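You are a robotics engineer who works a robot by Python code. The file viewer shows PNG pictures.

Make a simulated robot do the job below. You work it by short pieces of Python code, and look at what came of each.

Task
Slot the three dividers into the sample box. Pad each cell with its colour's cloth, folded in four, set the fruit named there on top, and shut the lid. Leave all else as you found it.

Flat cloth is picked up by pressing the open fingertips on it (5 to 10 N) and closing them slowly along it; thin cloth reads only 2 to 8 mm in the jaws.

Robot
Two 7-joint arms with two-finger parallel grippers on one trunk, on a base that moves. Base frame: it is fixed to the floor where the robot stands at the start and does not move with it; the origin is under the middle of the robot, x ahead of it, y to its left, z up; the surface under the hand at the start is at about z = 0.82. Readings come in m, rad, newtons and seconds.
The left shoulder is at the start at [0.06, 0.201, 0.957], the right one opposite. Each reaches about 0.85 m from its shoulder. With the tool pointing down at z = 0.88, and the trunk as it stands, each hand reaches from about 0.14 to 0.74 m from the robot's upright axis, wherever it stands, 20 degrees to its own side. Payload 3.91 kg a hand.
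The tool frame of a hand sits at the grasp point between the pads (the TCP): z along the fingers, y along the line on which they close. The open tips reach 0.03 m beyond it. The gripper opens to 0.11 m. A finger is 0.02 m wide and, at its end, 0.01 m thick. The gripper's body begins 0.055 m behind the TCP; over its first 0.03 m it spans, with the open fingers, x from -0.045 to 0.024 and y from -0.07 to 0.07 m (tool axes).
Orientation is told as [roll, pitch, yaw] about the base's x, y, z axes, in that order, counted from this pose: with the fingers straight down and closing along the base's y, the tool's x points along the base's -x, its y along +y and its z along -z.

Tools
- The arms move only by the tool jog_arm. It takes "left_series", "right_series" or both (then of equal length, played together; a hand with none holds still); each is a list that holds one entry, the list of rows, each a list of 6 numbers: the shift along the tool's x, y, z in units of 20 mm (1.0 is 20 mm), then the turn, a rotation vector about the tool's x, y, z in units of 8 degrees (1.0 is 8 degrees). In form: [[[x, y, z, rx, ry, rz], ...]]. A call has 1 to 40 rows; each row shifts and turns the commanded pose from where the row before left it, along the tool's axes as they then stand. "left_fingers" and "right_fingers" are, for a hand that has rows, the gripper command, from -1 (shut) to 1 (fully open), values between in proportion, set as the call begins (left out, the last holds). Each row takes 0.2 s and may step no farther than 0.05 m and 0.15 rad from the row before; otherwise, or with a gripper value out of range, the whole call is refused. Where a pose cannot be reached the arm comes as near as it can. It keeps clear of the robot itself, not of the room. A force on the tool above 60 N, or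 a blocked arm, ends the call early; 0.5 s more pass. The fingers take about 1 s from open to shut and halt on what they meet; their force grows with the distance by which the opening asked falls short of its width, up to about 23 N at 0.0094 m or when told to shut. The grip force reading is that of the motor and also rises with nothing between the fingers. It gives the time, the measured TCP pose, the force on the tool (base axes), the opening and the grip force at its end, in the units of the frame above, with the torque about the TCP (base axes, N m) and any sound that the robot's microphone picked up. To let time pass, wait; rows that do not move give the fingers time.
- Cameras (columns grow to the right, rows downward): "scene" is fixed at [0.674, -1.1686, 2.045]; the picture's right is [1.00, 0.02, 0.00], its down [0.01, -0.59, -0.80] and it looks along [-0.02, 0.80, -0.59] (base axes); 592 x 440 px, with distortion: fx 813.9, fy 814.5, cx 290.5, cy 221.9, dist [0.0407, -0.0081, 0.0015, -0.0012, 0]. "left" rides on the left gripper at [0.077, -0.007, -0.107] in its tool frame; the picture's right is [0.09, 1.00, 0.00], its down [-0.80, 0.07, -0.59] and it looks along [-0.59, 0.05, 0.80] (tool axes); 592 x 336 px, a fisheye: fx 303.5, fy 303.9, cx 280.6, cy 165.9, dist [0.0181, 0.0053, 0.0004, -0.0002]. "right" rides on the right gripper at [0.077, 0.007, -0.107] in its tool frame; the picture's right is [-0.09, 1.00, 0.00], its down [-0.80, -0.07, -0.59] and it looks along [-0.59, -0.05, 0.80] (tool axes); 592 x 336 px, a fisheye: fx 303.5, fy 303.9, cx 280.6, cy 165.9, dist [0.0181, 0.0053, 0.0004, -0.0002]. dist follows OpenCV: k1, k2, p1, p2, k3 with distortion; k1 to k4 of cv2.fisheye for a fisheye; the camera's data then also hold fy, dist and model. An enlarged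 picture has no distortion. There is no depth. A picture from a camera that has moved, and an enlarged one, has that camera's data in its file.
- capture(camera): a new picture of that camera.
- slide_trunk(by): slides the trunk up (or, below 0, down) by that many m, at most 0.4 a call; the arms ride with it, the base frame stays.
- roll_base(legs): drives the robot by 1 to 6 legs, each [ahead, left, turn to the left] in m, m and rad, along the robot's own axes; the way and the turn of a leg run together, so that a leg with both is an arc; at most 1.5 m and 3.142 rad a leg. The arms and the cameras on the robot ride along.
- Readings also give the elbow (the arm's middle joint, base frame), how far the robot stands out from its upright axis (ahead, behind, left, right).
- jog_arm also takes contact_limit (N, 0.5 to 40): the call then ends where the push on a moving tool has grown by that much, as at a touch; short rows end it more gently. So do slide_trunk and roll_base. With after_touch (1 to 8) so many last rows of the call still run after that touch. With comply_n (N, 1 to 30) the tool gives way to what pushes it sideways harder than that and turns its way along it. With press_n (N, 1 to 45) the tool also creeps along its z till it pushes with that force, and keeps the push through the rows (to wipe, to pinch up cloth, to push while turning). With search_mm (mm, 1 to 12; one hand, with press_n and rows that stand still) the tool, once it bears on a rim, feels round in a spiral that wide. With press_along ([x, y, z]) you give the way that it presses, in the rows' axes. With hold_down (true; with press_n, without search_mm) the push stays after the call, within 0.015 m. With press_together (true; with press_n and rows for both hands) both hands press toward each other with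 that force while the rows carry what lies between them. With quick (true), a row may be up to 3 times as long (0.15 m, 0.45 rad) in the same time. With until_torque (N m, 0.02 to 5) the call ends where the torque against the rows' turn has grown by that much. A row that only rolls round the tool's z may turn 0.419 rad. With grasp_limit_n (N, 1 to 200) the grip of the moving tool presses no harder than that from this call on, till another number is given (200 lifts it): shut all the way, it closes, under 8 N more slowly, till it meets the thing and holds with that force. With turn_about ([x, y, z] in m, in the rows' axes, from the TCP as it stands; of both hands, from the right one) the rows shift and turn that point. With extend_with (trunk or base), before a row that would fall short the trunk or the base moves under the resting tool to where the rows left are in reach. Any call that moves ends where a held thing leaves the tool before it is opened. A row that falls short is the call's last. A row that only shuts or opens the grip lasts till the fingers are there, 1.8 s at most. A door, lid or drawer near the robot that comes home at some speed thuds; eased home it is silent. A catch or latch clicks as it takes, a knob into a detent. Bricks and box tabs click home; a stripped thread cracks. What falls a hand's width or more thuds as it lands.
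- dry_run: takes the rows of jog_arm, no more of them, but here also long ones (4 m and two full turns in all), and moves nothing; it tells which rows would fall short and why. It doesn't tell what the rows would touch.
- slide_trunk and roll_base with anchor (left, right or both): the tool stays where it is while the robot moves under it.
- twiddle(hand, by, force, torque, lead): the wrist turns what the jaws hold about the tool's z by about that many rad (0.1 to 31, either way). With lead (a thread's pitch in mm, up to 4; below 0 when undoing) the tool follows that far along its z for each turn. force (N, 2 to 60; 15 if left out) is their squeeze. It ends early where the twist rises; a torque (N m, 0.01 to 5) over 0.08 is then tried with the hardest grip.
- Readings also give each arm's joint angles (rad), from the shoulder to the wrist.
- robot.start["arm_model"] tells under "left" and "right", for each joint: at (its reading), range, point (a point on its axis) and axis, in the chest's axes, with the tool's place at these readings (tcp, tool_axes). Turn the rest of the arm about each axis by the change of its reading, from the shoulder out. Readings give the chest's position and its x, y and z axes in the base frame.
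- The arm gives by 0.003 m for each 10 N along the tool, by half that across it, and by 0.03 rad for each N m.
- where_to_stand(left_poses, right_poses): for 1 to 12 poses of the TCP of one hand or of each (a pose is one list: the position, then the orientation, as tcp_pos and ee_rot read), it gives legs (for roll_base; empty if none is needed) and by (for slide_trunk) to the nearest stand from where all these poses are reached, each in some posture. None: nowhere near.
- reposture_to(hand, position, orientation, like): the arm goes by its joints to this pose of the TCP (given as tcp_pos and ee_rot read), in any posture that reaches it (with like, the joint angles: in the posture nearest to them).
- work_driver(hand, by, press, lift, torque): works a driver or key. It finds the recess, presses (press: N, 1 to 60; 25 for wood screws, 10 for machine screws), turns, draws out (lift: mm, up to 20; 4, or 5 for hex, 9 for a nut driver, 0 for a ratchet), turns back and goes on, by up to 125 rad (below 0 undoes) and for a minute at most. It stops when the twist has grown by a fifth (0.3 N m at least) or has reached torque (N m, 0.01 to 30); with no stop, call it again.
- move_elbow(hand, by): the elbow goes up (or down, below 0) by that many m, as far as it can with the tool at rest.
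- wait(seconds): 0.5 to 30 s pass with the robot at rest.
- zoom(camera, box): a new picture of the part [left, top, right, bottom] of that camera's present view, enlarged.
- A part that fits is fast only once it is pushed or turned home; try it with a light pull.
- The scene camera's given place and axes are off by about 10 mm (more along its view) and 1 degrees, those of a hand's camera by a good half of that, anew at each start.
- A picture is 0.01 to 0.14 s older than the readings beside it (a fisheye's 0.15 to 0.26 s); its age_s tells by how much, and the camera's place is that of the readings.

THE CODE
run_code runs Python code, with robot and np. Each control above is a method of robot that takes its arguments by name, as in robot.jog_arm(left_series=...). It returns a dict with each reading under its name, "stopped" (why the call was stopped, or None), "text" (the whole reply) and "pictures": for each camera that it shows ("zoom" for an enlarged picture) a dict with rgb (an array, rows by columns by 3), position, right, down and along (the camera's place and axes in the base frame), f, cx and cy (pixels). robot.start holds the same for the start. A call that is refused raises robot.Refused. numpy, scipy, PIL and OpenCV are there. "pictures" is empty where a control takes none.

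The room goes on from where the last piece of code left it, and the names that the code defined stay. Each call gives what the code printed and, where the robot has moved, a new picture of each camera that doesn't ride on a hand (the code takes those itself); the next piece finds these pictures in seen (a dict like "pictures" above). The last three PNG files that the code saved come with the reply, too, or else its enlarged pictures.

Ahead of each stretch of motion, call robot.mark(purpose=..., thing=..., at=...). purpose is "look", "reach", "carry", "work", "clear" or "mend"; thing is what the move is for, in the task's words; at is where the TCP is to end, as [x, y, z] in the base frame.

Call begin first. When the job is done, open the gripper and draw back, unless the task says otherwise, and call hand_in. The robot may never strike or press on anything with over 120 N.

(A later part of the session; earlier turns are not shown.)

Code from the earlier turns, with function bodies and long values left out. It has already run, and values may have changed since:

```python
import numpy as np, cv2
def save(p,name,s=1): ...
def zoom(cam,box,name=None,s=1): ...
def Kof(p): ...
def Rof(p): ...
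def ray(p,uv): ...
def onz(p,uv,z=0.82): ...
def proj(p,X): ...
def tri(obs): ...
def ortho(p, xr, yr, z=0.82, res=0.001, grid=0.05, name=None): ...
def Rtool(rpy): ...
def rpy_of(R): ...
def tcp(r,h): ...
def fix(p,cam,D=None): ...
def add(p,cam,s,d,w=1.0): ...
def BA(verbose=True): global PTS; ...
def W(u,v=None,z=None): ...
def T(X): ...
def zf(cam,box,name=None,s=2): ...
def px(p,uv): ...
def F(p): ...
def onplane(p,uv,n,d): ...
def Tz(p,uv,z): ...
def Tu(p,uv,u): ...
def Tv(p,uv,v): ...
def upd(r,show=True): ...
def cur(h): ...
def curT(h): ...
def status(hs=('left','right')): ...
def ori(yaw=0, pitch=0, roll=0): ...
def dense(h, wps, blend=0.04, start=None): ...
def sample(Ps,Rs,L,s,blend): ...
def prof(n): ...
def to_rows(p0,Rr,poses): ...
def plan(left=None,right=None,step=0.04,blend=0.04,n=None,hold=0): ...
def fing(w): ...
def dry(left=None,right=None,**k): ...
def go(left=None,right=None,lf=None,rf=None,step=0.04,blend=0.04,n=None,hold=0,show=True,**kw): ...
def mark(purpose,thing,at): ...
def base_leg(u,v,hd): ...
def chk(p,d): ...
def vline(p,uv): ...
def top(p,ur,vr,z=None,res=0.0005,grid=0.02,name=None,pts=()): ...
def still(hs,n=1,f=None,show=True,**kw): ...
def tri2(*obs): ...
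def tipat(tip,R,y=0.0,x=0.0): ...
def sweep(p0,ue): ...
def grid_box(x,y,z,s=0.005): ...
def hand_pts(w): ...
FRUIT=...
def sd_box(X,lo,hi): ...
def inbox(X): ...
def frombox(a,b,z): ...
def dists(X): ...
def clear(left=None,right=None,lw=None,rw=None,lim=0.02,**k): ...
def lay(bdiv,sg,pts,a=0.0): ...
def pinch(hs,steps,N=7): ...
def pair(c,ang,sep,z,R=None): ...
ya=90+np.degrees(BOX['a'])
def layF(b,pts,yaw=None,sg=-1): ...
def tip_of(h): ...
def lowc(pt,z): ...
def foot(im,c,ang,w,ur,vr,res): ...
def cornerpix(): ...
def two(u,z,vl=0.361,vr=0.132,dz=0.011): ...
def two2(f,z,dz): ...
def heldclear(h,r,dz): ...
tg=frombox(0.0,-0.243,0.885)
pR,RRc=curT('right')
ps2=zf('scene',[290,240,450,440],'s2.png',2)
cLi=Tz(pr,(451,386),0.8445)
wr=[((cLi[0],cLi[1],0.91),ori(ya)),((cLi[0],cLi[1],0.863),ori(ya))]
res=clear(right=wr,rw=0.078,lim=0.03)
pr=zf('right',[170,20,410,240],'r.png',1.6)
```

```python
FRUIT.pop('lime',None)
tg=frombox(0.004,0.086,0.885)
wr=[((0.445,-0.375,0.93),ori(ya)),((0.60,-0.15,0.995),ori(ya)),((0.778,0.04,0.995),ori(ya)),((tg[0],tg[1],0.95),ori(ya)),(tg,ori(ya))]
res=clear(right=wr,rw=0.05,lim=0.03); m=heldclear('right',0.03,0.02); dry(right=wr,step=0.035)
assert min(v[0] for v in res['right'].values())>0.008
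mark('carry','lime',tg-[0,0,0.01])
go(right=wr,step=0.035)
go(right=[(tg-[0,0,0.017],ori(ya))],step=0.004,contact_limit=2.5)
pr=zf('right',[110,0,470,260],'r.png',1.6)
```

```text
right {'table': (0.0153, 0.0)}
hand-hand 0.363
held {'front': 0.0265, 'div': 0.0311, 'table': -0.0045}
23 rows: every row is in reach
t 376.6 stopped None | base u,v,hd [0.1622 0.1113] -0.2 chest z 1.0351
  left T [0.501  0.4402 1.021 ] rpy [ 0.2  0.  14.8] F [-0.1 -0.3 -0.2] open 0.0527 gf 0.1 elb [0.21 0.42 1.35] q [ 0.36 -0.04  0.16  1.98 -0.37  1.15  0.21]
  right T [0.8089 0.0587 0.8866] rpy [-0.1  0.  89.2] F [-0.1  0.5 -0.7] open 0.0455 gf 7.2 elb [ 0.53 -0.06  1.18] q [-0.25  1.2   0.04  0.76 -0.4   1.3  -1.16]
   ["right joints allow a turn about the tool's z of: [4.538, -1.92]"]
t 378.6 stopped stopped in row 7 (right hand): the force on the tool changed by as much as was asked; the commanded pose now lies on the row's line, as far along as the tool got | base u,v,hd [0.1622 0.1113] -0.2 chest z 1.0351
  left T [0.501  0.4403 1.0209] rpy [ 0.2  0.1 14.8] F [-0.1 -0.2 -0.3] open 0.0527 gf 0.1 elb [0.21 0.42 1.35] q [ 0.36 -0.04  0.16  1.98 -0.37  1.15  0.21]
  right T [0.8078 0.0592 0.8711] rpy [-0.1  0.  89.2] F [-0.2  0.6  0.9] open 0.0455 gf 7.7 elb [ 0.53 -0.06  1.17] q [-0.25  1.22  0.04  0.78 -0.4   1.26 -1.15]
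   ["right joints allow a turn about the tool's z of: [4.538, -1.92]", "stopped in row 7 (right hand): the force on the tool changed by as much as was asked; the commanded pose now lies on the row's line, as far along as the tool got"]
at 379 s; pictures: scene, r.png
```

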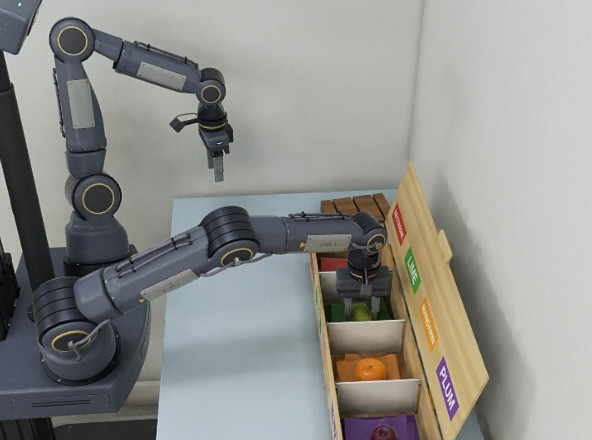

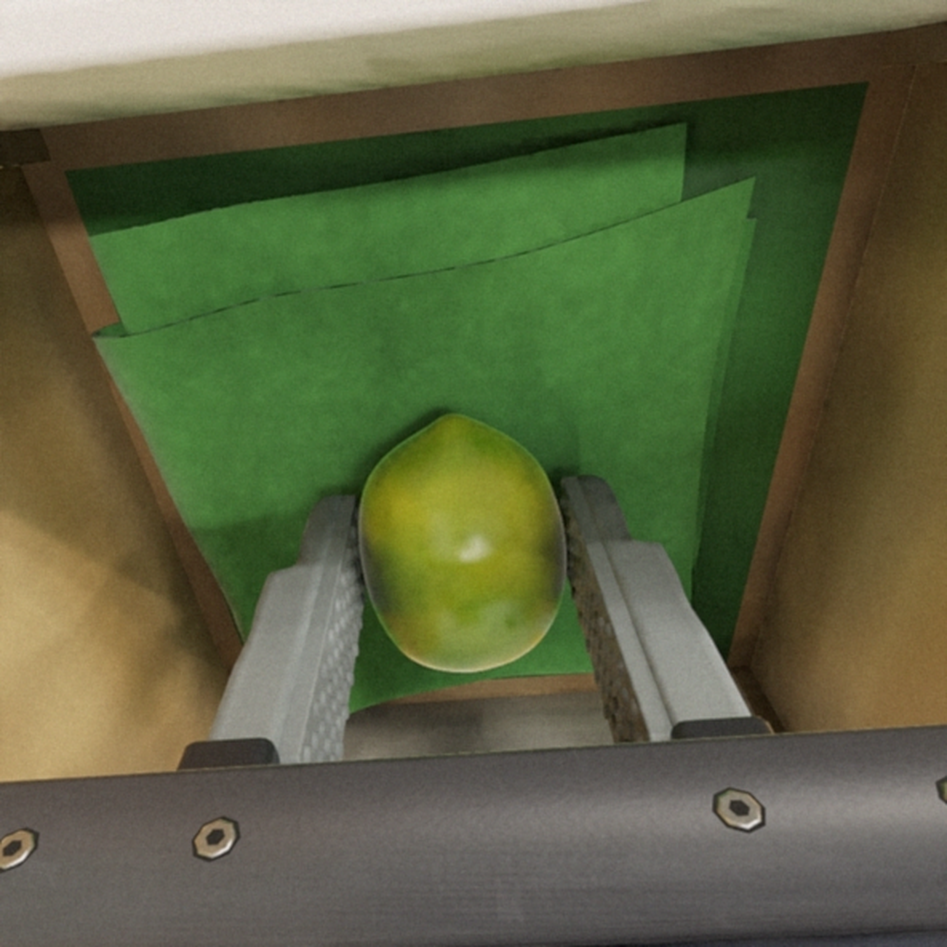

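```python
RN=ori(ya,0,-14)
pR,RRc=curT('right')
wr=[(pR+[0,0,0.085],ori(ya)),((0.76,0.02,0.995),ori(ya,0,-3)),((0.66,-0.33,0.995),RN),((0.640,-0.435,0.96),RN)]
res=clear(right=wr,rw=0.076,lim=0.03); dry(right=wr,step=0.04)
assert min(v[0] for v in res['right'].values())>0.008
mark('clear','lime',pR+[0,0,0.1])
still(['right'],1,f=0.076,show=False)
pr0=zf('right',[110,0,470,260],'r0.png',1.6)
mark('reach','nectarine',(0.66,-0.435,0.868))
go(right=wr,step=0.04)
pr=zf('right',[170,0,410,200],'r.png',1.6)
ps2=zf('scene',[290,240,450,440],'s2.png',2)
```

```text
right {'front': (0.0291, 0.17), 'back': (0.0228, 0.0), 'table': (0.0231, 0.0)}
hand-hand 0.364
18 rows: every row is in reach
t 384.0 stopped None | base u,v,hd [0.1622 0.1113] -0.2 chest z 1.0351
  left T [0.501  0.439  1.0213] rpy [ 0.2  0.  14.8] F [-0.  -0.1 -0.4] open 0.0527 gf 0.1 elb [0.22 0.42 1.35] q [ 0.36 -0.03  0.16  1.98 -0.38  1.15  0.21]
  right T [ 0.6409 -0.4364  0.9577] rpy [-14.    0.   89.6] F [0.  0.  0.1] open 0.0755 gf 0.1 elb [ 0.35 -0.28  1.28] q [ 0.67  0.48  0.02  1.3  -0.16  0.95 -2.2 ]
   ["right joints allow a turn about the tool's z of: [5.76, -0.873]"]
at 384 s; pictures: scene, r0.png, r.png, s2.png
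```

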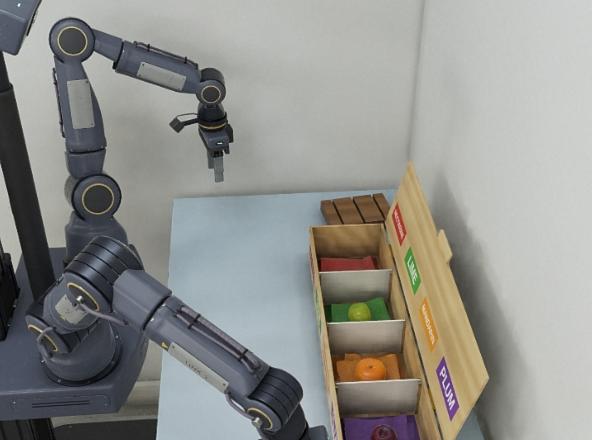

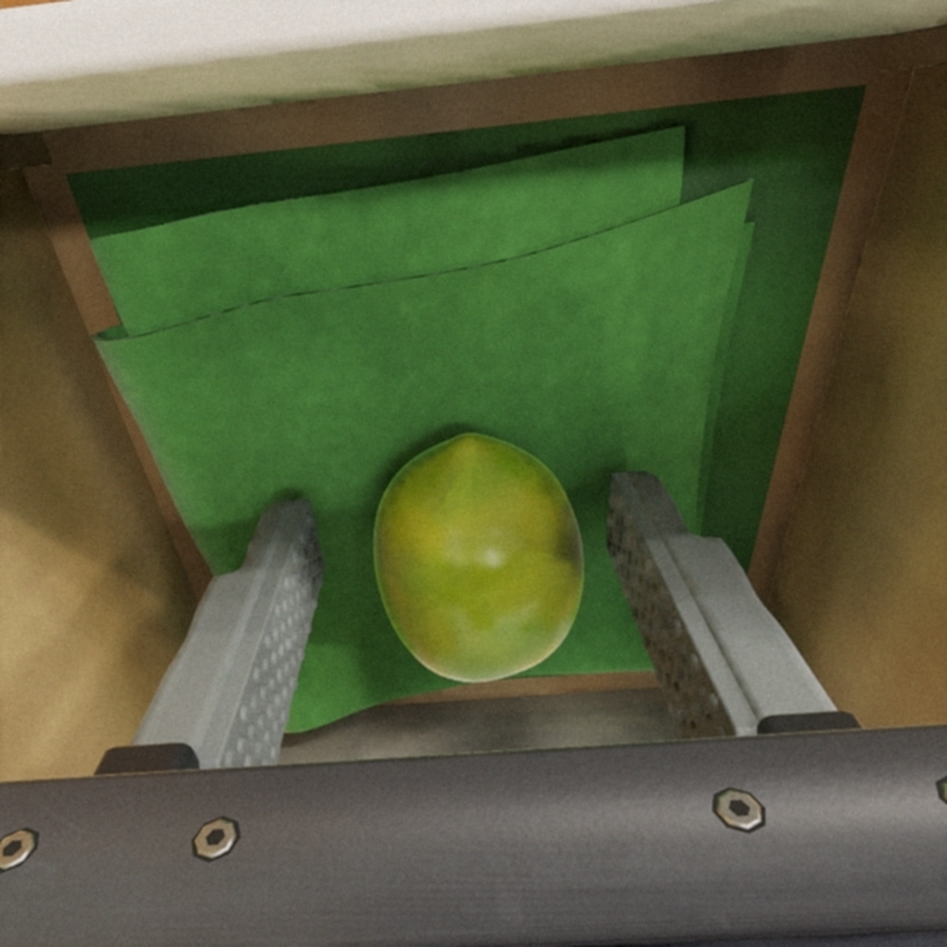

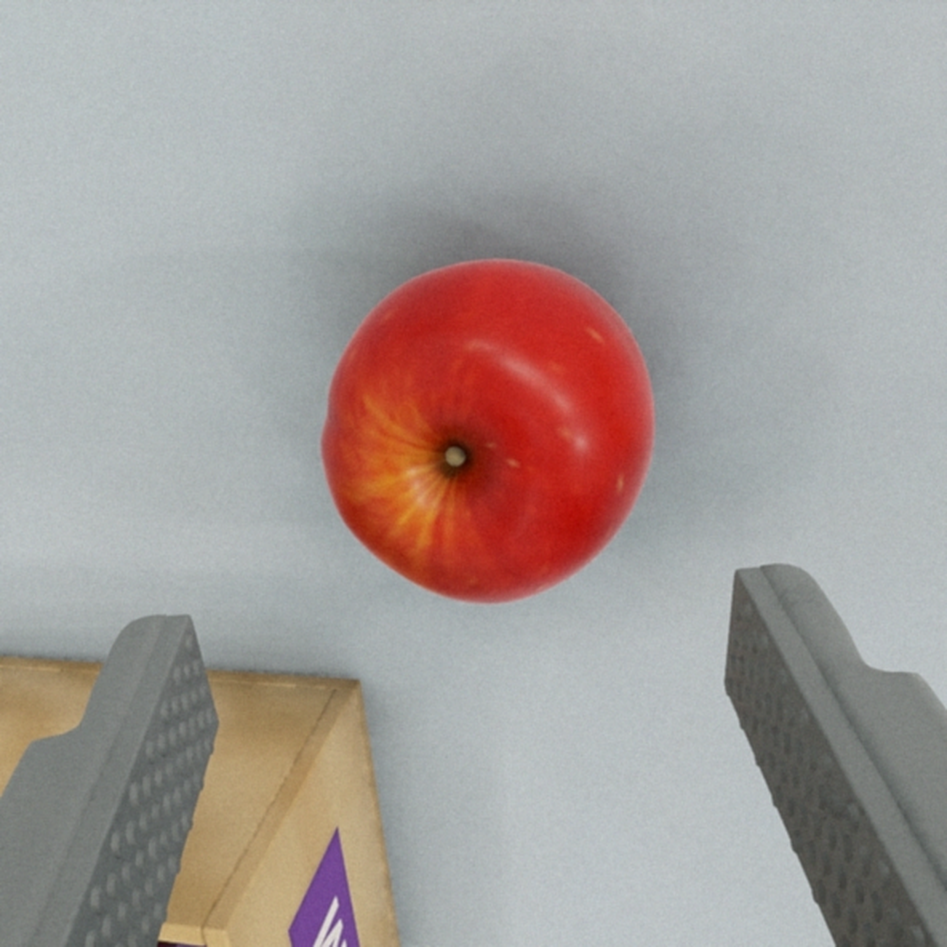

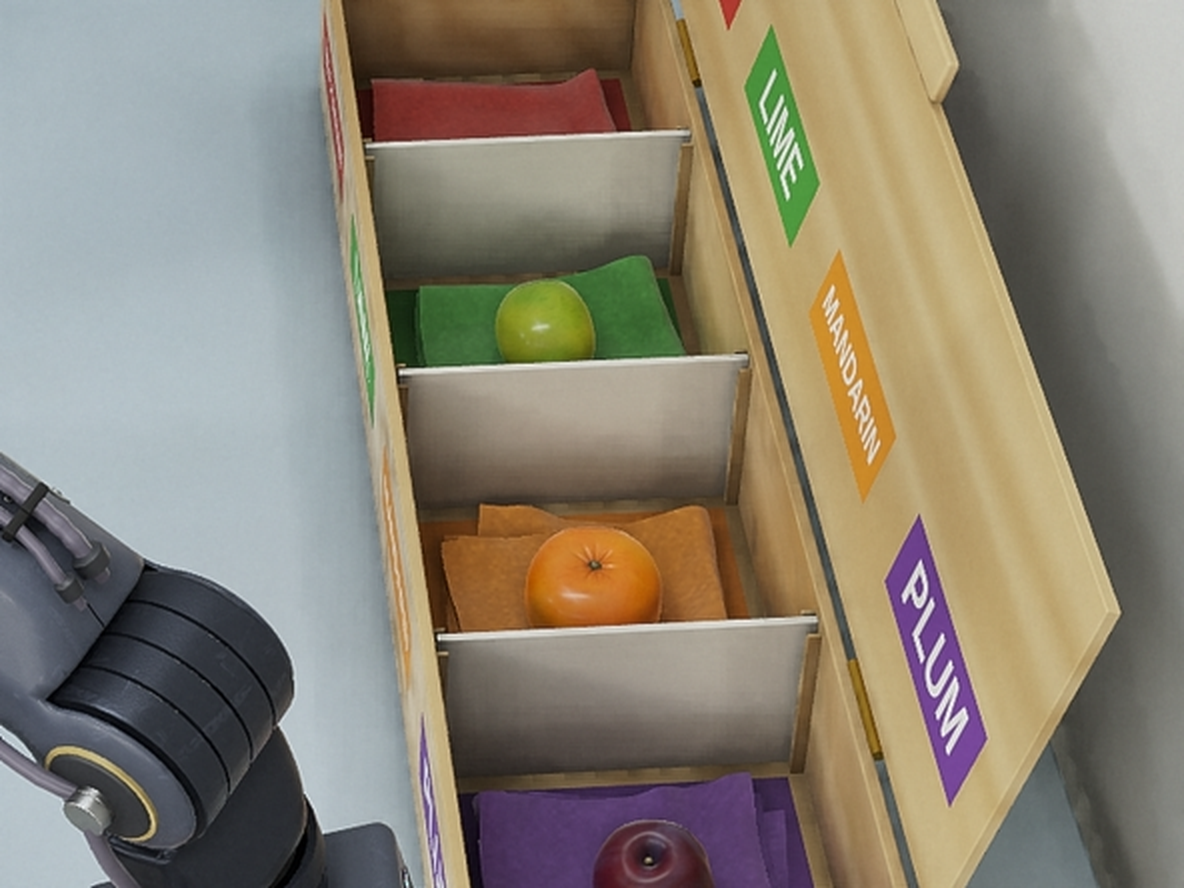

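```python
for z in (0.848,0.851,0.854):
    print(Tz(pr,(488,431),z),'width',np.linalg.norm(Tz(pr,(322,438),z)-Tz(pr,(654,422),z)))
cN=Tz(pr,(488,431),0.851)
FRUIT['nectarine']=([cN[0],cN[1],0.851],0.035)
g=cN-0.018*RN[:,2]
wr=[(g-0.05*RN[:,2],RN),(g,RN)]
res=clear(right=wr,rw=0.092,lim=0.03); dry(right=wr)
for uv in [(373,80),(596,70),(612,130),(375,140)]: print(inbox(np.array([Tz(ps2,uv,0.833)])))
```

```text
[ 0.6597 -0.4392  0.848 ] width 0.07110102378282508
[ 0.6591 -0.4402  0.851 ] width 0.07006499090115598
[ 0.6584 -0.4413  0.854 ] width 0.06902895801948698
right {'table': (0.0057, 0.94), 'nectarine': (0.011, 0.76)}
hand-hand 0.771
4 rows: every row is in reach
[[-0.0603  0.317   0.833 ]]
[[0.0618 0.3178 0.833 ]]
[[0.063  0.2659 0.833 ]]
[[-0.0641  0.2658  0.833 ]]
at 384 s; pictures: scene
```

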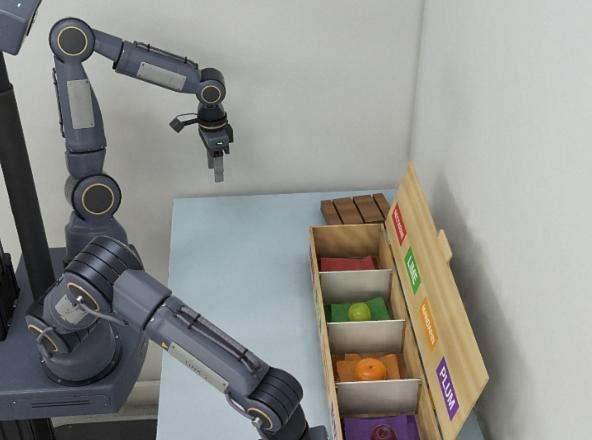

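```python
cN=Tz(pr,(488,431),0.852)
g=cN-0.02*RN[:,2]
wr=[(g-0.05*RN[:,2],RN),(g,RN)]
mark('reach','nectarine',g)
go(right=wr,rf=0.092,step=0.02,show=False)
still(['right'],1,f=0.0,grasp_limit_n=11)
pr=zf('right',[150,20,430,280],'r.png',1.6)
FRUIT.pop('nectarine',None)
off=curT('right')[0]-cN
tg=frombox(0.004,0.252,0.852+0.022)+off
wr=[(g+[-0.003,0,0.075],RN),((0.66,-0.33,1.01),RN),((0.70,0.02,1.01),RN),((0.775,0.205,1.005),RN),((tg[0],tg[1],0.96),RN),(tg,RN),(tg-[0,0,0.016],RN)]
res=clear(right=wr,rw=0.085,lim=0.03); m=heldclear('right',0.035,0.02); dry(right=wr,step=0.04)
```

```text
t 388.1 stopped None | base u,v,hd [0.1622 0.1113] -0.2 chest z 1.0351
  left T [0.501  0.439  1.0214] rpy [ 0.2  0.  14.8] F [ 0.1 -0.3 -0.4] open 0.0527 gf 0.2 elb [0.22 0.42 1.35] q [ 0.36 -0.03  0.16  1.98 -0.38  1.15  0.21]
  right T [ 0.6542 -0.4398  0.8712] rpy [-14.   -0.3  89.2] F [ 0.   0.5 -0.2] open 0.0638 gf 9.2 elb [ 0.38 -0.31  1.24] q [ 0.7   0.65  0.02  1.31 -0.16  0.78 -2.2 ]
   ["right joints allow a turn about the tool's z of: [5.934, -1.222]"]
right {'front': (0.0101, 0.99), 'back': (0.024, 0.93), 'ends': (0.0272, 0.99), 'table': (0.0113, 0.0)}
hand-hand 0.198
held {'front': 0.0351, 'ends': 0.0351, 'div': 0.0383, 'table': -0.0011}
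25 rows: every row is in reach
at 388 s; pictures: scene, r.png
```

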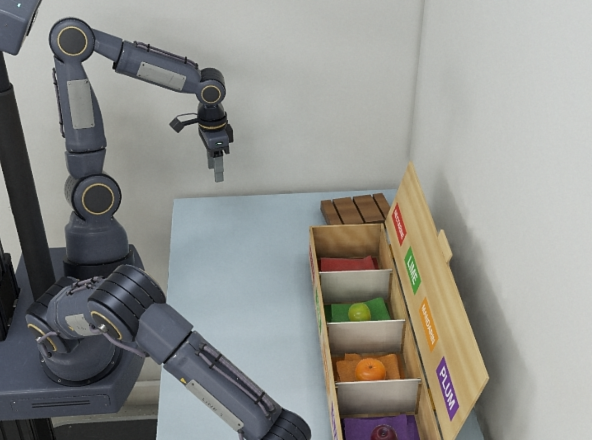

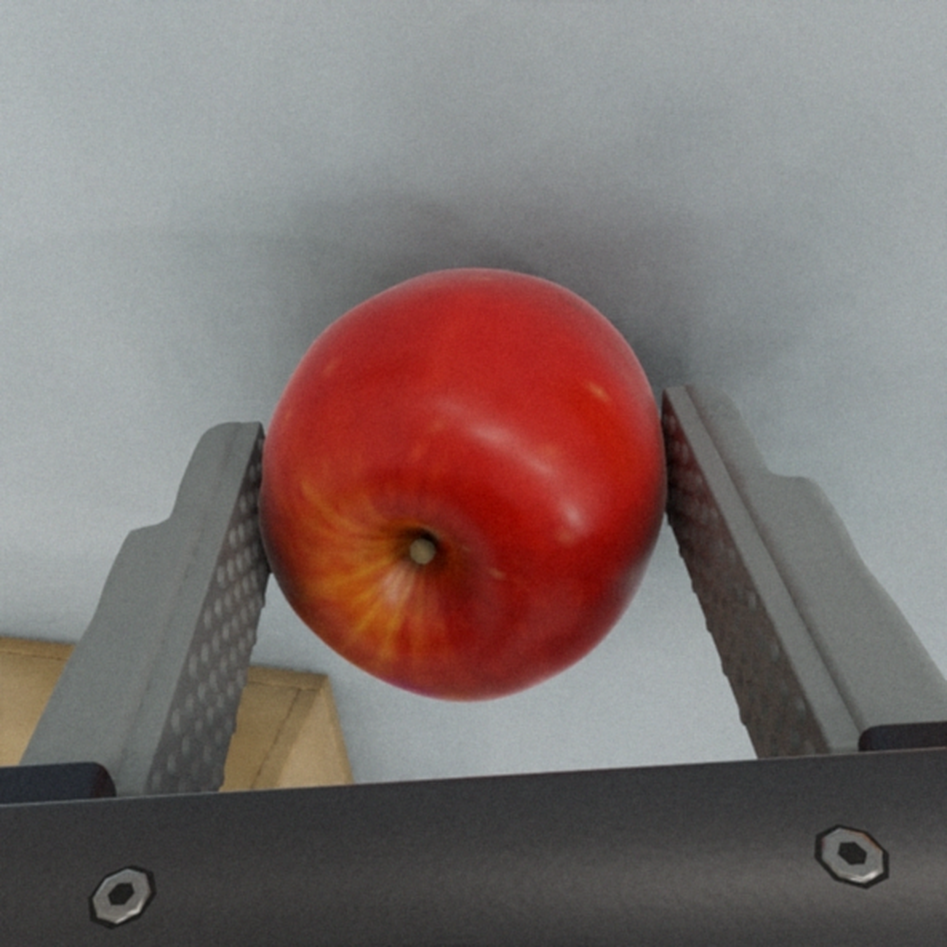

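```python
mark('carry','nectarine',tg-[0,0,0.012])
go(right=wr[:-1],step=0.037)
go(right=[(tg-[0,0,0.017],RN)],step=0.004,contact_limit=3)
pr=zf('right',[110,0,470,260],'r.png',1.6)
```

```text
t 394.4 stopped None | base u,v,hd [0.1622 0.1113] -0.2 chest z 1.0348
  left T [0.501  0.4405 1.0208] rpy [ 0.1  0.1 14.8] F [-0.1 -0.3 -0.3] open 0.0527 gf 0.1 elb [0.21 0.42 1.35] q [ 0.36 -0.04  0.16  1.98 -0.37  1.15  0.21]
  right T [0.8044 0.2266 0.893 ] rpy [-14.1   0.2  89.4] F [-0.1  0.  -1.5] open 0.0622 gf 9.3 elb [0.51 0.04 1.16] q [-0.52  1.36  0.07  0.62 -0.55  1.17 -0.85]
   ["right joints allow a turn about the tool's z of: [4.014, -2.269]"]
t 396.3 stopped stopped in row 7 (right hand): the force on the tool changed by as much as was asked; the commanded pose now lies on the row's line, as far along as the tool got | base u,v,hd [0.1622 0.1113] -0.2 chest z 1.0348
  left T [0.501  0.4405 1.0208] rpy [ 0.1  0.1 14.8] F [ 0.1 -0.3 -0.4] open 0.0527 gf 0.1 elb [0.21 0.42 1.35] q [ 0.36 -0.04  0.16  1.98 -0.37  1.15  0.21]
  right T [0.8043 0.2257 0.8796] rpy [-14.1   0.2  89.4] F [0.  0.  0.4] open 0.0622 gf 9.5 elb [0.51 0.04 1.15] q [-0.52  1.37  0.07  0.64 -0.55  1.14 -0.84]
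   ["right joints allow a turn about the tool's z of: [4.014, -2.269]", "stopped in row 7 (right hand): the force on the tool changed by as much as was asked; the commanded pose now lies on the row's line, as far along as the tool got"]
at 396 s; pictures: scene, r.png
```

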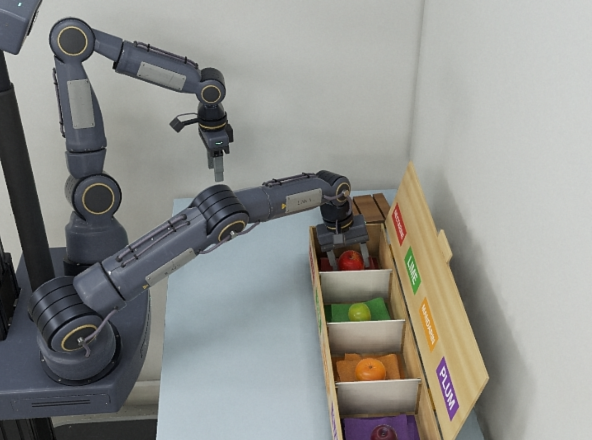

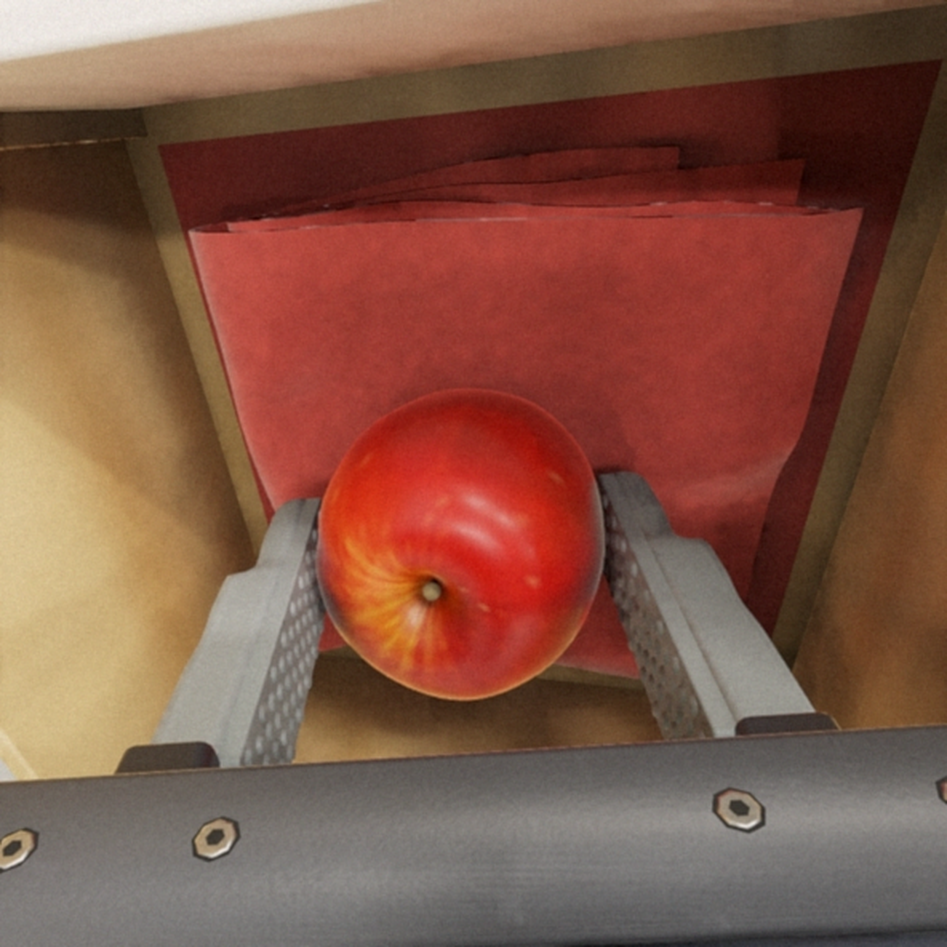

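```python
HG=np.array([0.091,0.918]); LID=dict(s=0.205,t=0.008)
def lidpt(phi,s,t,b=0.0):
    f=np.radians(phi); q=HG+s*np.array([-np.cos(f),np.sin(f)])+t*np.array([np.sin(f),np.cos(f)])
    return np.array(frombox(q[0],b,q[1]))
def cage(phi,th,s,t): return tipat(lidpt(phi,s,t),ori(ya,0,-th))
pt=zf('scene',[410,210,480,280],'s.png',2)
tg0,RT0=cage(105,40,0.181,0.0085)
pre=tg0-0.065*RT0[:,2]
pR,RRc=curT('right')
wr=[(pR-0.075*RRc[:,2]+[0.004,0,0],RN),((0.785,0.17,1.02),ori(ya,0,-20)),((0.84,0.03,1.135),ori(ya,0,-35)),(pre,RT0)]
res=clear(right=wr,rw=0.085,lim=0.03); dry(right=wr,step=0.035)
arc=[(tg0,RT0),cage(80,40,0.185,0.012),cage(55,42,0.19,0.02),cage(30,58,0.19,0.02),cage(0,70,0.198,0.015)]
dry(right=wr+arc,step=0.04)
```

```text
right {'front': (0.0095, 0.0), 'back': (0.0249, 0.0), 'ends': (0.0285, 0.0), 'table': (0.0196, 0.0)}
hand-hand 0.199
15 rows: every row is in reach
24 rows: every row is in reach
at 396 s; pictures: scene, s.png
```

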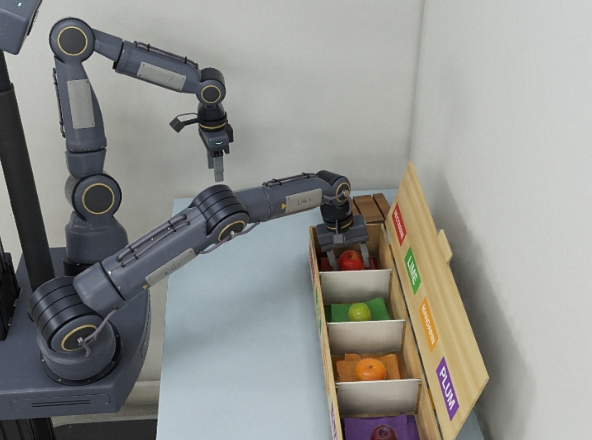

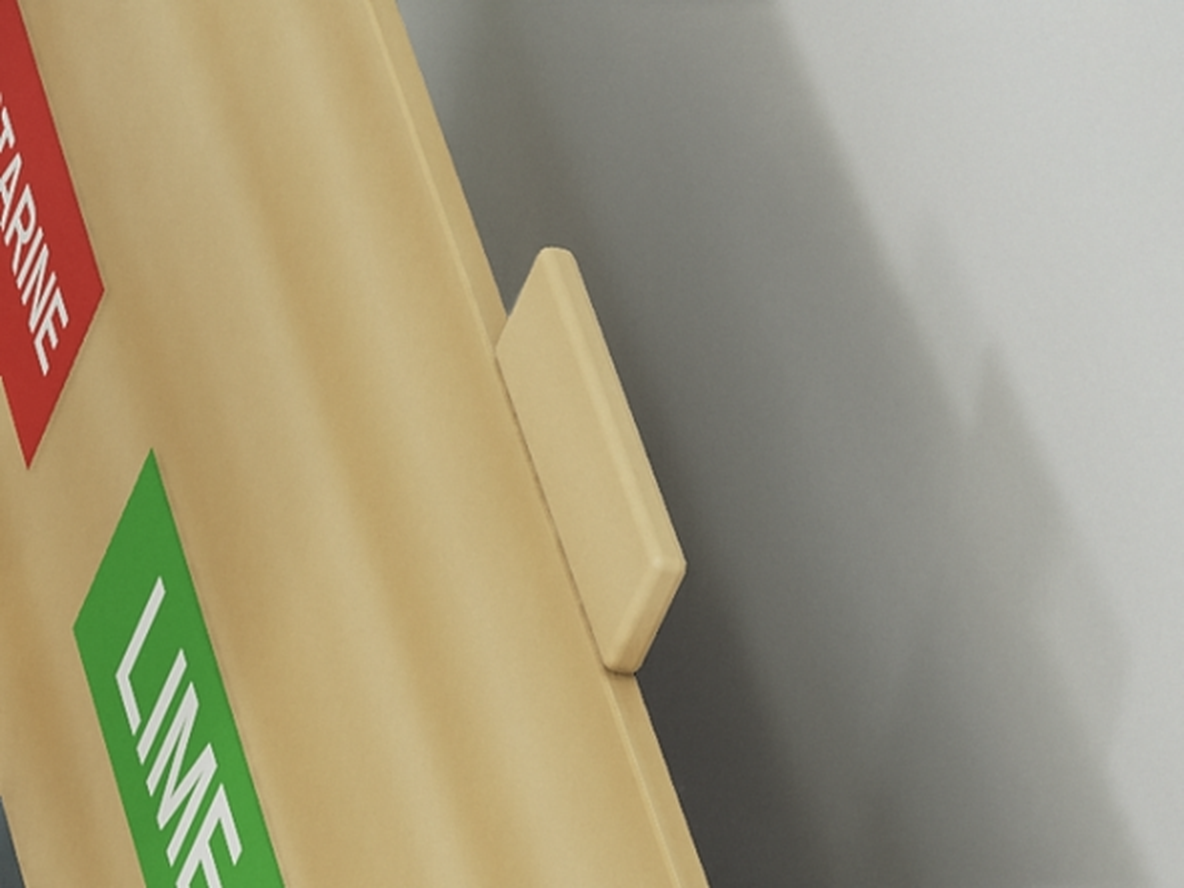

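```python
for uv in [(655,560),(687,560),(603,667),(637,675)]: print(inbox(np.array([Tv(pt,uv,-0.027-0.04-0.0016)])))
for uv in [(542,248),(571,250),(496,350)]: print(inbox(np.array([Tv(pt,uv,-0.027+0.04-0.0016)])))
print('model',inbox(np.array([lidpt(105,0.205,0,-0.04),lidpt(105,0.205,0.008,-0.04),lidpt(105,0.18,0,-0.04)])))
mark('clear','nectarine',wr[0][0])
still(['right'],1,f=0.085,show=False)
pr0=zf('right',[110,0,470,260],'r0.png',1.6)
mark('reach','lid',tg0)
go(right=wr,step=0.035)
pr=zf('right',[150,0,430,240],'r.png',1.6)
ps2=zf('scene',[290,200,470,440],'s2.png',2)
```

```text
[[ 0.1441 -0.04    1.1138]]
[[ 0.149  -0.0399  1.1135]]
[[ 0.1385 -0.04    1.0939]]
[[ 0.1439 -0.04    1.092 ]]
[[0.1446 0.04   1.1122]]
[[0.1492 0.0401 1.1116]]
[[0.1395 0.04   1.0928]]
model [[ 0.1441 -0.04    1.116 ]
 [ 0.1518 -0.04    1.1139]
 [ 0.1376 -0.04    1.0919]]
t 400.4 stopped None | base u,v,hd [0.1622 0.1113] -0.2 chest z 1.0348
  left T [0.5009 0.4399 1.0211] rpy [ 0.2  0.  14.8] F [-0.2 -0.3 -0.4] open 0.0527 gf 0.1 elb [0.21 0.42 1.35] q [ 0.36 -0.04  0.16  1.98 -0.37  1.15  0.21]
  right T [ 0.8866 -0.0299  1.1624] rpy [-40.1  -0.2  89.4] F [ 0.3 -0.3  0. ] open 0.0853 gf 0.3 elb [ 0.45 -0.11  1.28] q [-0.26  0.78  0.06  0.76 -0.59  1.03 -1.23]
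   ["right joints allow a turn about the tool's z of: [4.538, -1.745]"]
at 400 s; pictures: scene, r0.png, r.png, s2.png
```

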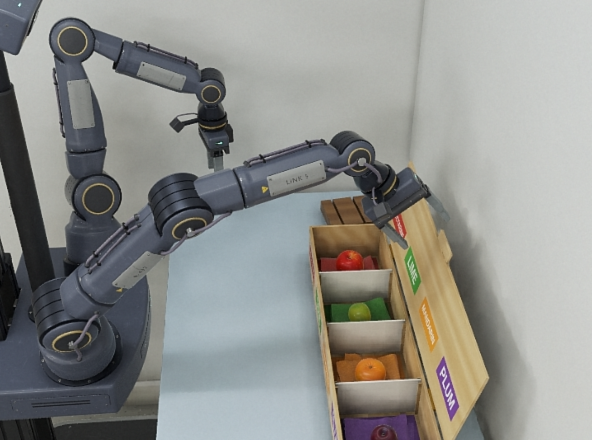

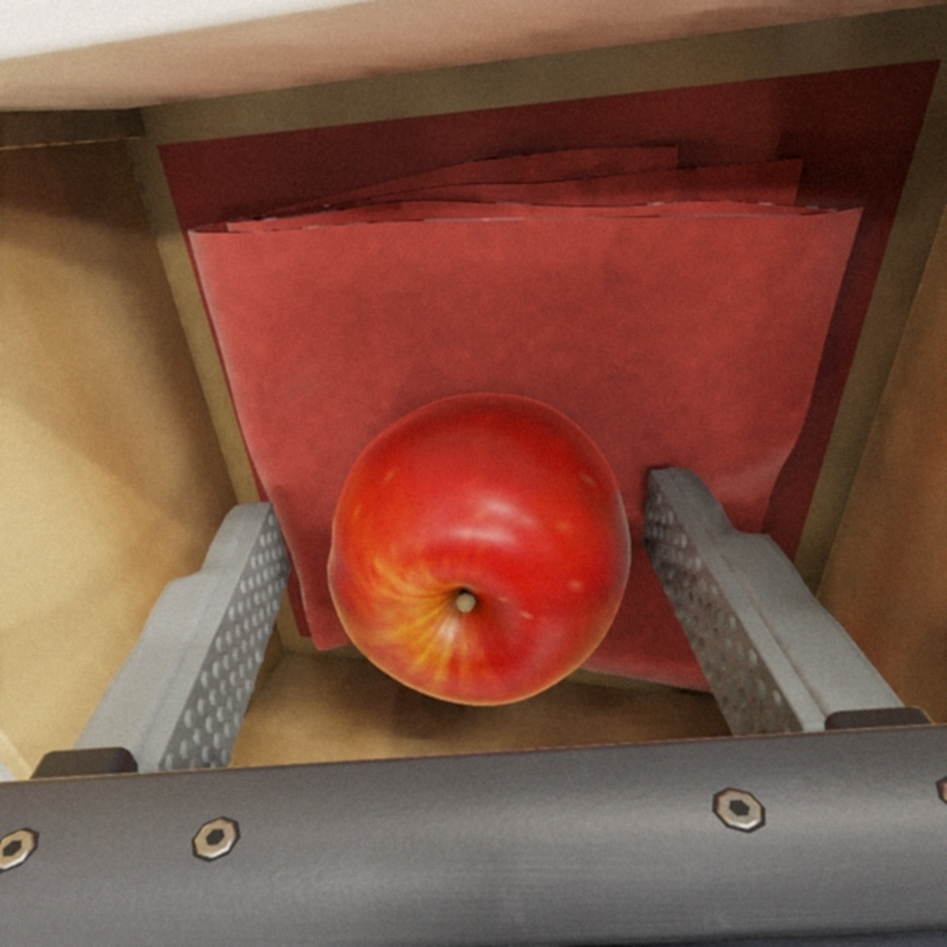

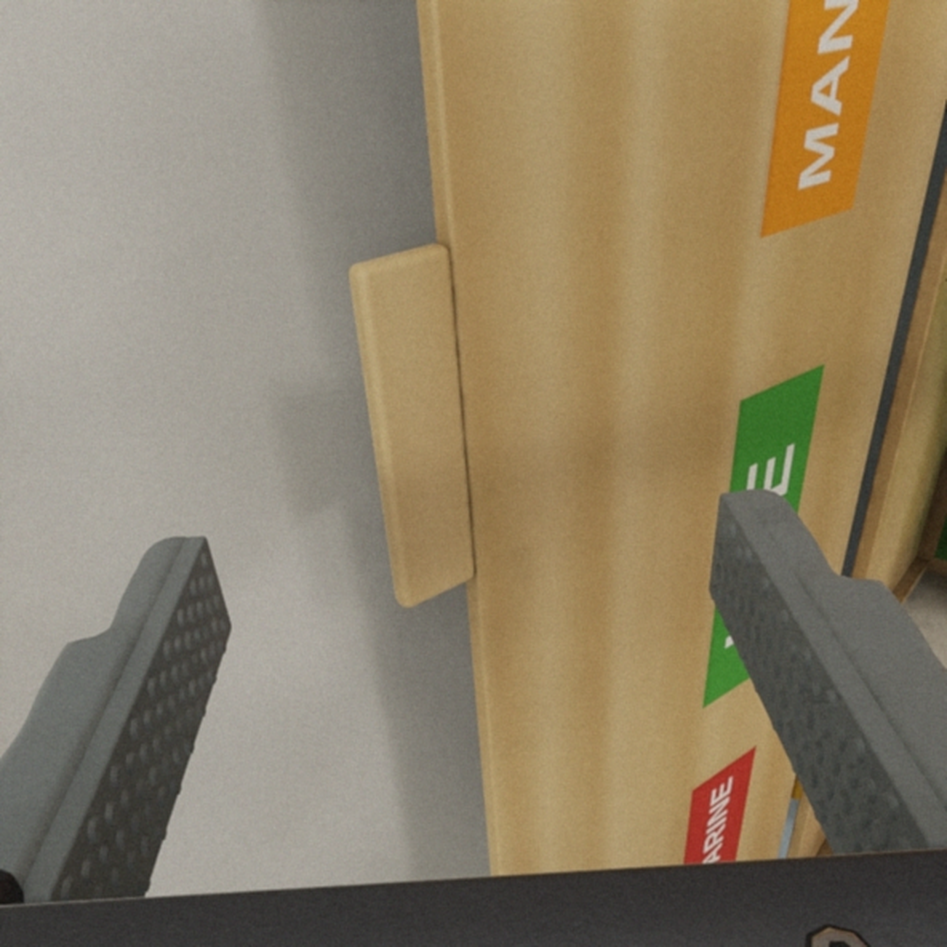

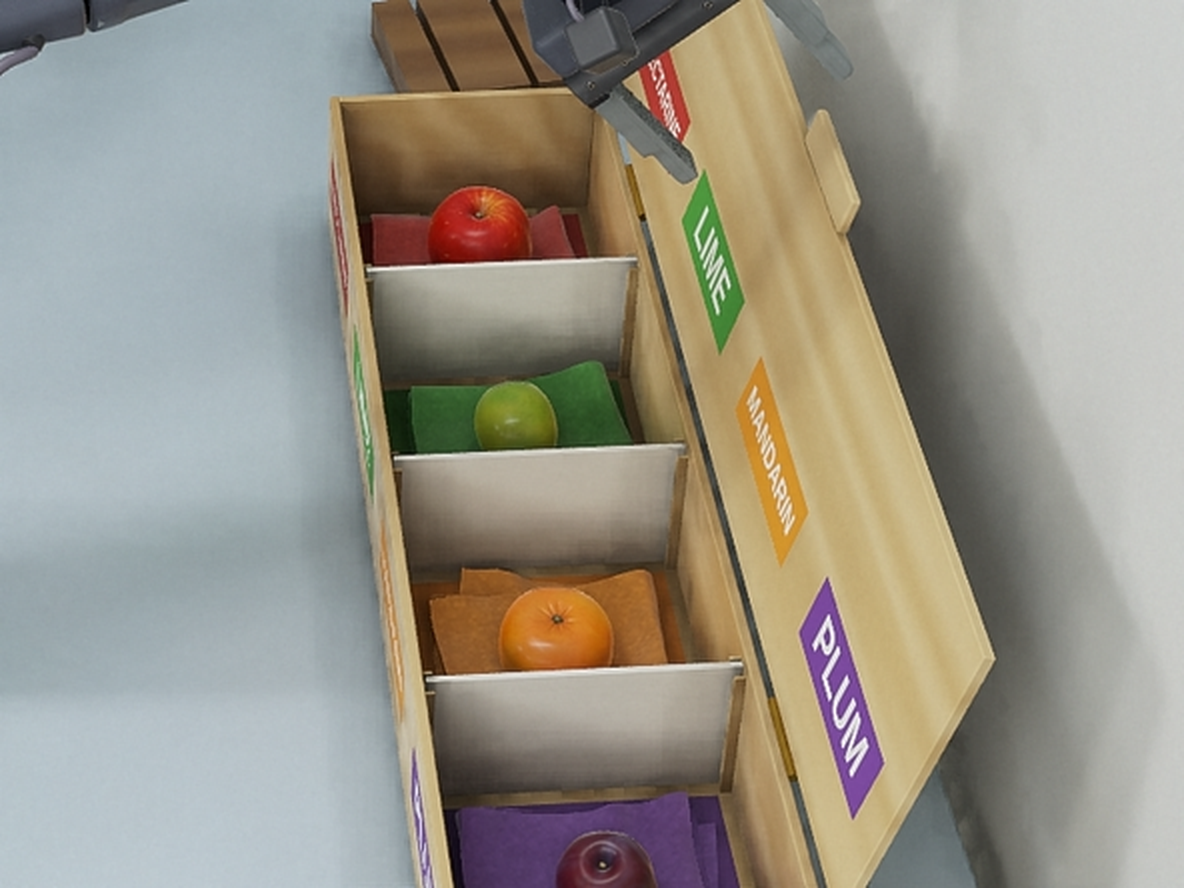

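```python
for a_,b_ in [((360,266),(655,560)),((443,244),(603,667)),((406,606),(542,248)),((473,577),(496,350))]:
    X,e=tri2((pr,a_),(pt,b_)); print(inbox(np.array([X])),e)
ph=zf('scene',[405,370,445,420],'h1.png',2)
ph2=zf('scene',[365,235,405,270],'h2.png',2)
pr2=zf('right',[330,20,560,250],'r.png',1.6)
```

```text
[[ 0.1438 -0.0412  1.1148]] [0.0, 0.0]
[[ 0.1384 -0.0415  1.0956]] [0.0005, 0.0005]
[[0.144  0.0379 1.1142]] [0.0003, 0.0003]
[[0.1392 0.039  1.0937]] [0.0001, 0.0001]
at 400 s; pictures: h1.png, h2.png, r.png
```

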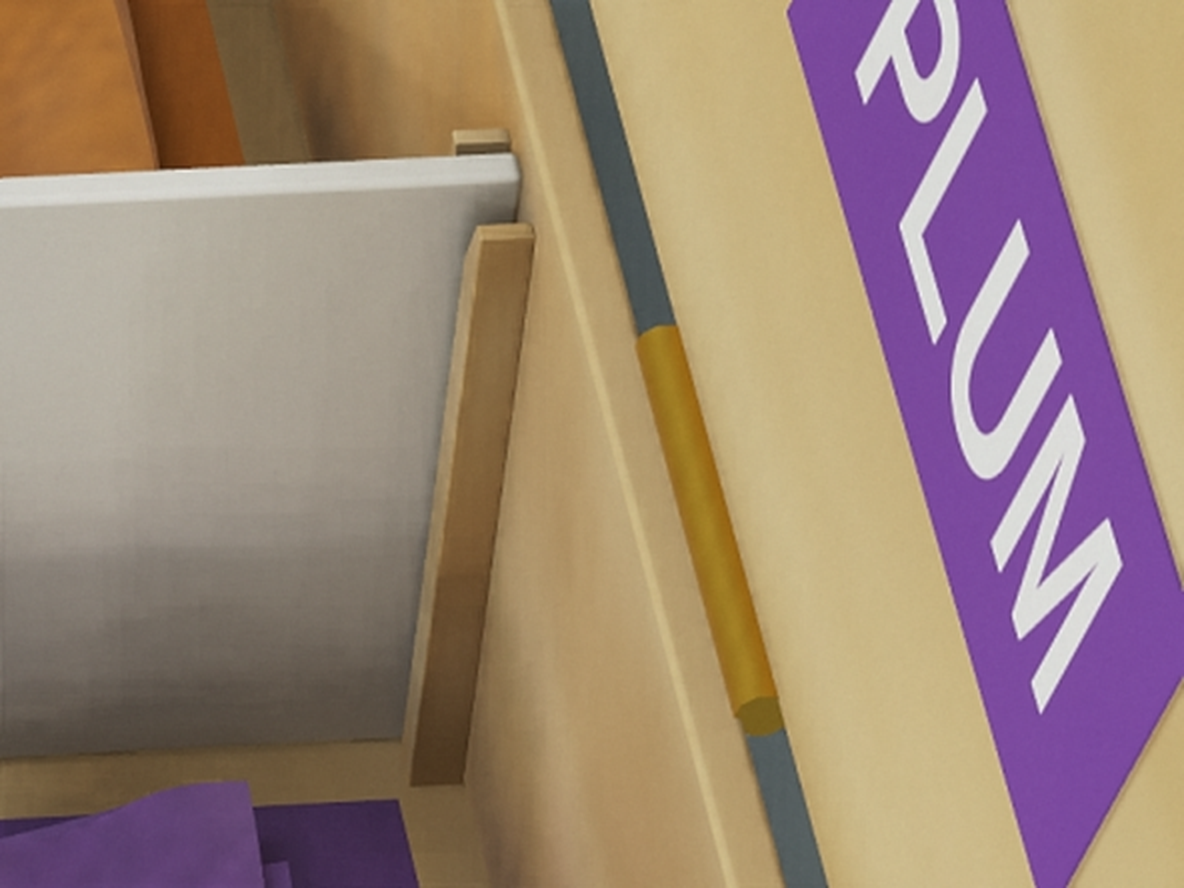

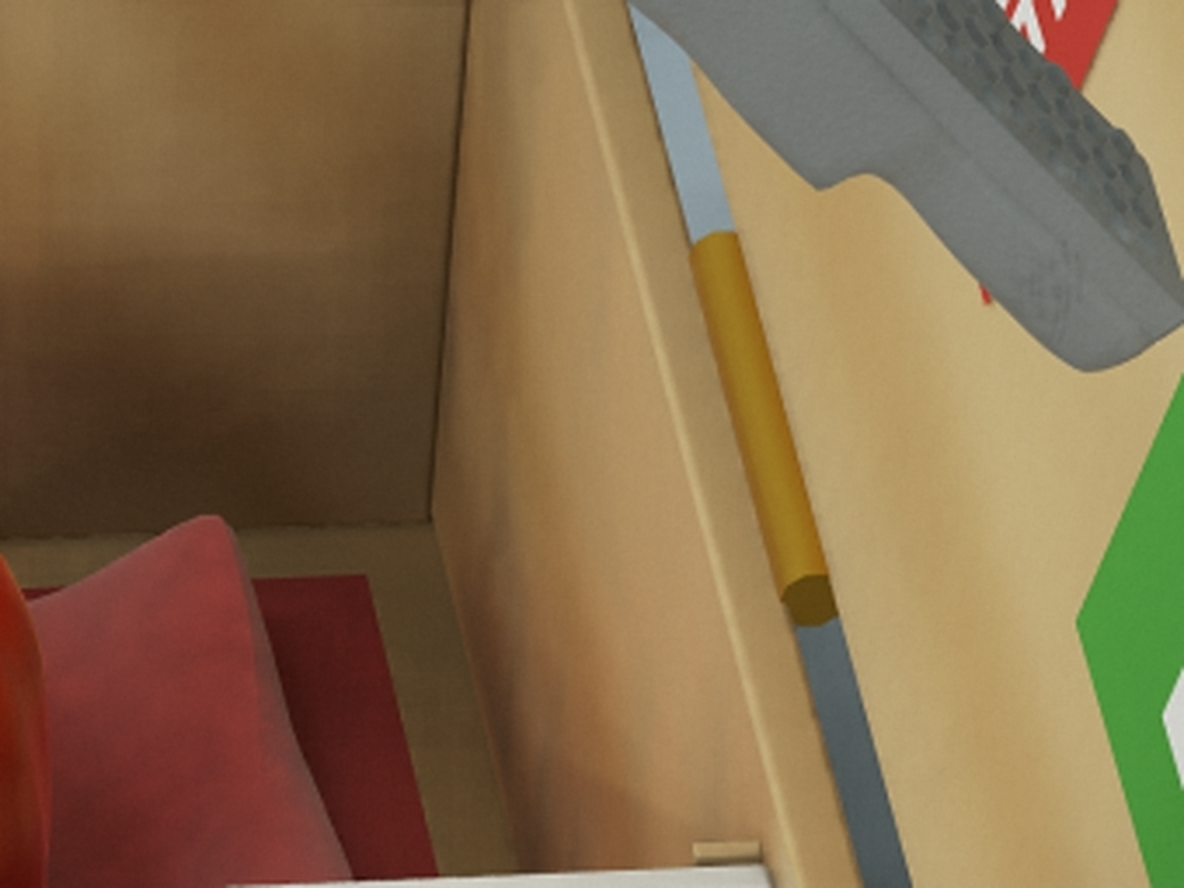

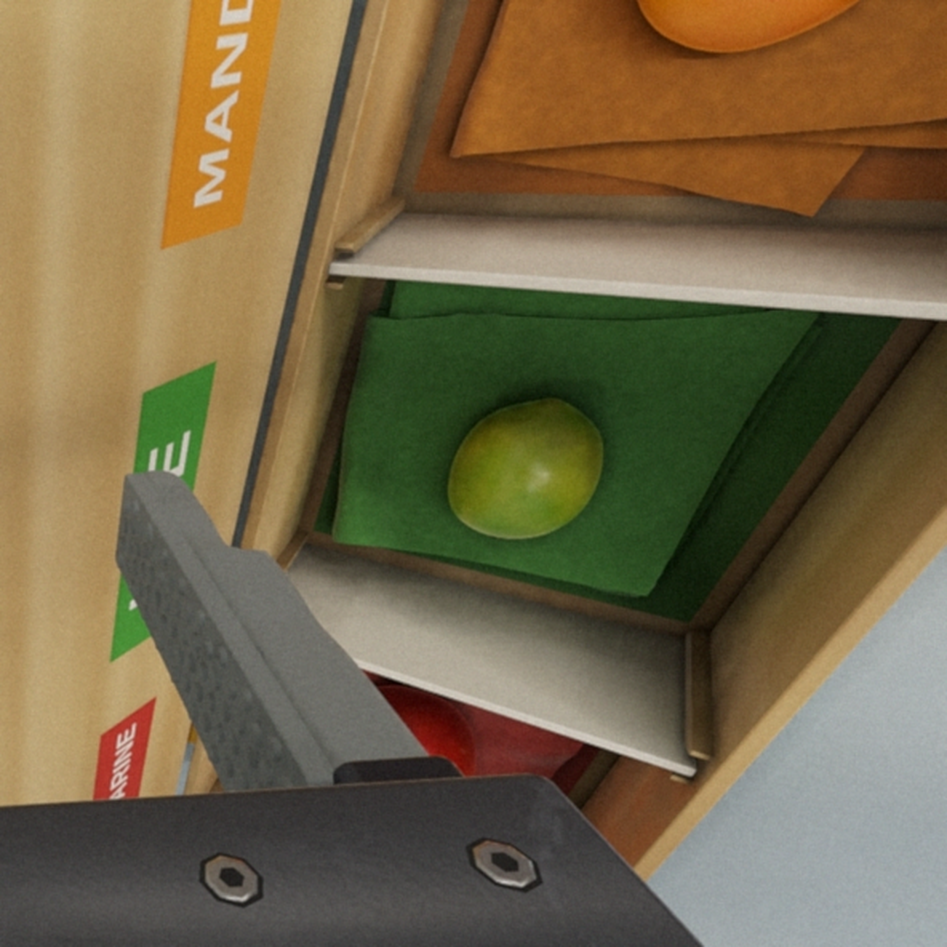

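```python
tg0,RT0=cage(105,40,0.178,0.0102)
mark('reach','lid',tg0)
go(right=[(tg0,RT0)],rf=0.046,step=0.012)
pr=zf('right',[190,40,390,220],'r.png',1.6)
pt2=zf('scene',[400,200,480,280],'s.png',2)
```

```text
t 402.5 stopped None | base u,v,hd [0.1622 0.1113] -0.2 chest z 1.0348
  left T [0.501 0.44  1.021] rpy [ 0.2  0.  14.8] F [-0.2 -0.2 -0.4] open 0.0527 gf 0.0 elb [0.21 0.42 1.35] q [ 0.36 -0.04  0.16  1.98 -0.37  1.15  0.21]
  right T [ 0.9307 -0.0293  1.1103] rpy [-39.8   0.   89.3] F [ 0.  -0.6  0.1] open 0.0573 gf 0.1 elb [ 0.5  -0.1   1.24] q [-0.22  0.96  0.07  0.59 -0.58  1.   -1.28]
   ["right joints allow a turn about the tool's z of: [4.538, -1.745]"]
at 403 s; pictures: scene, r.png, s.png
```

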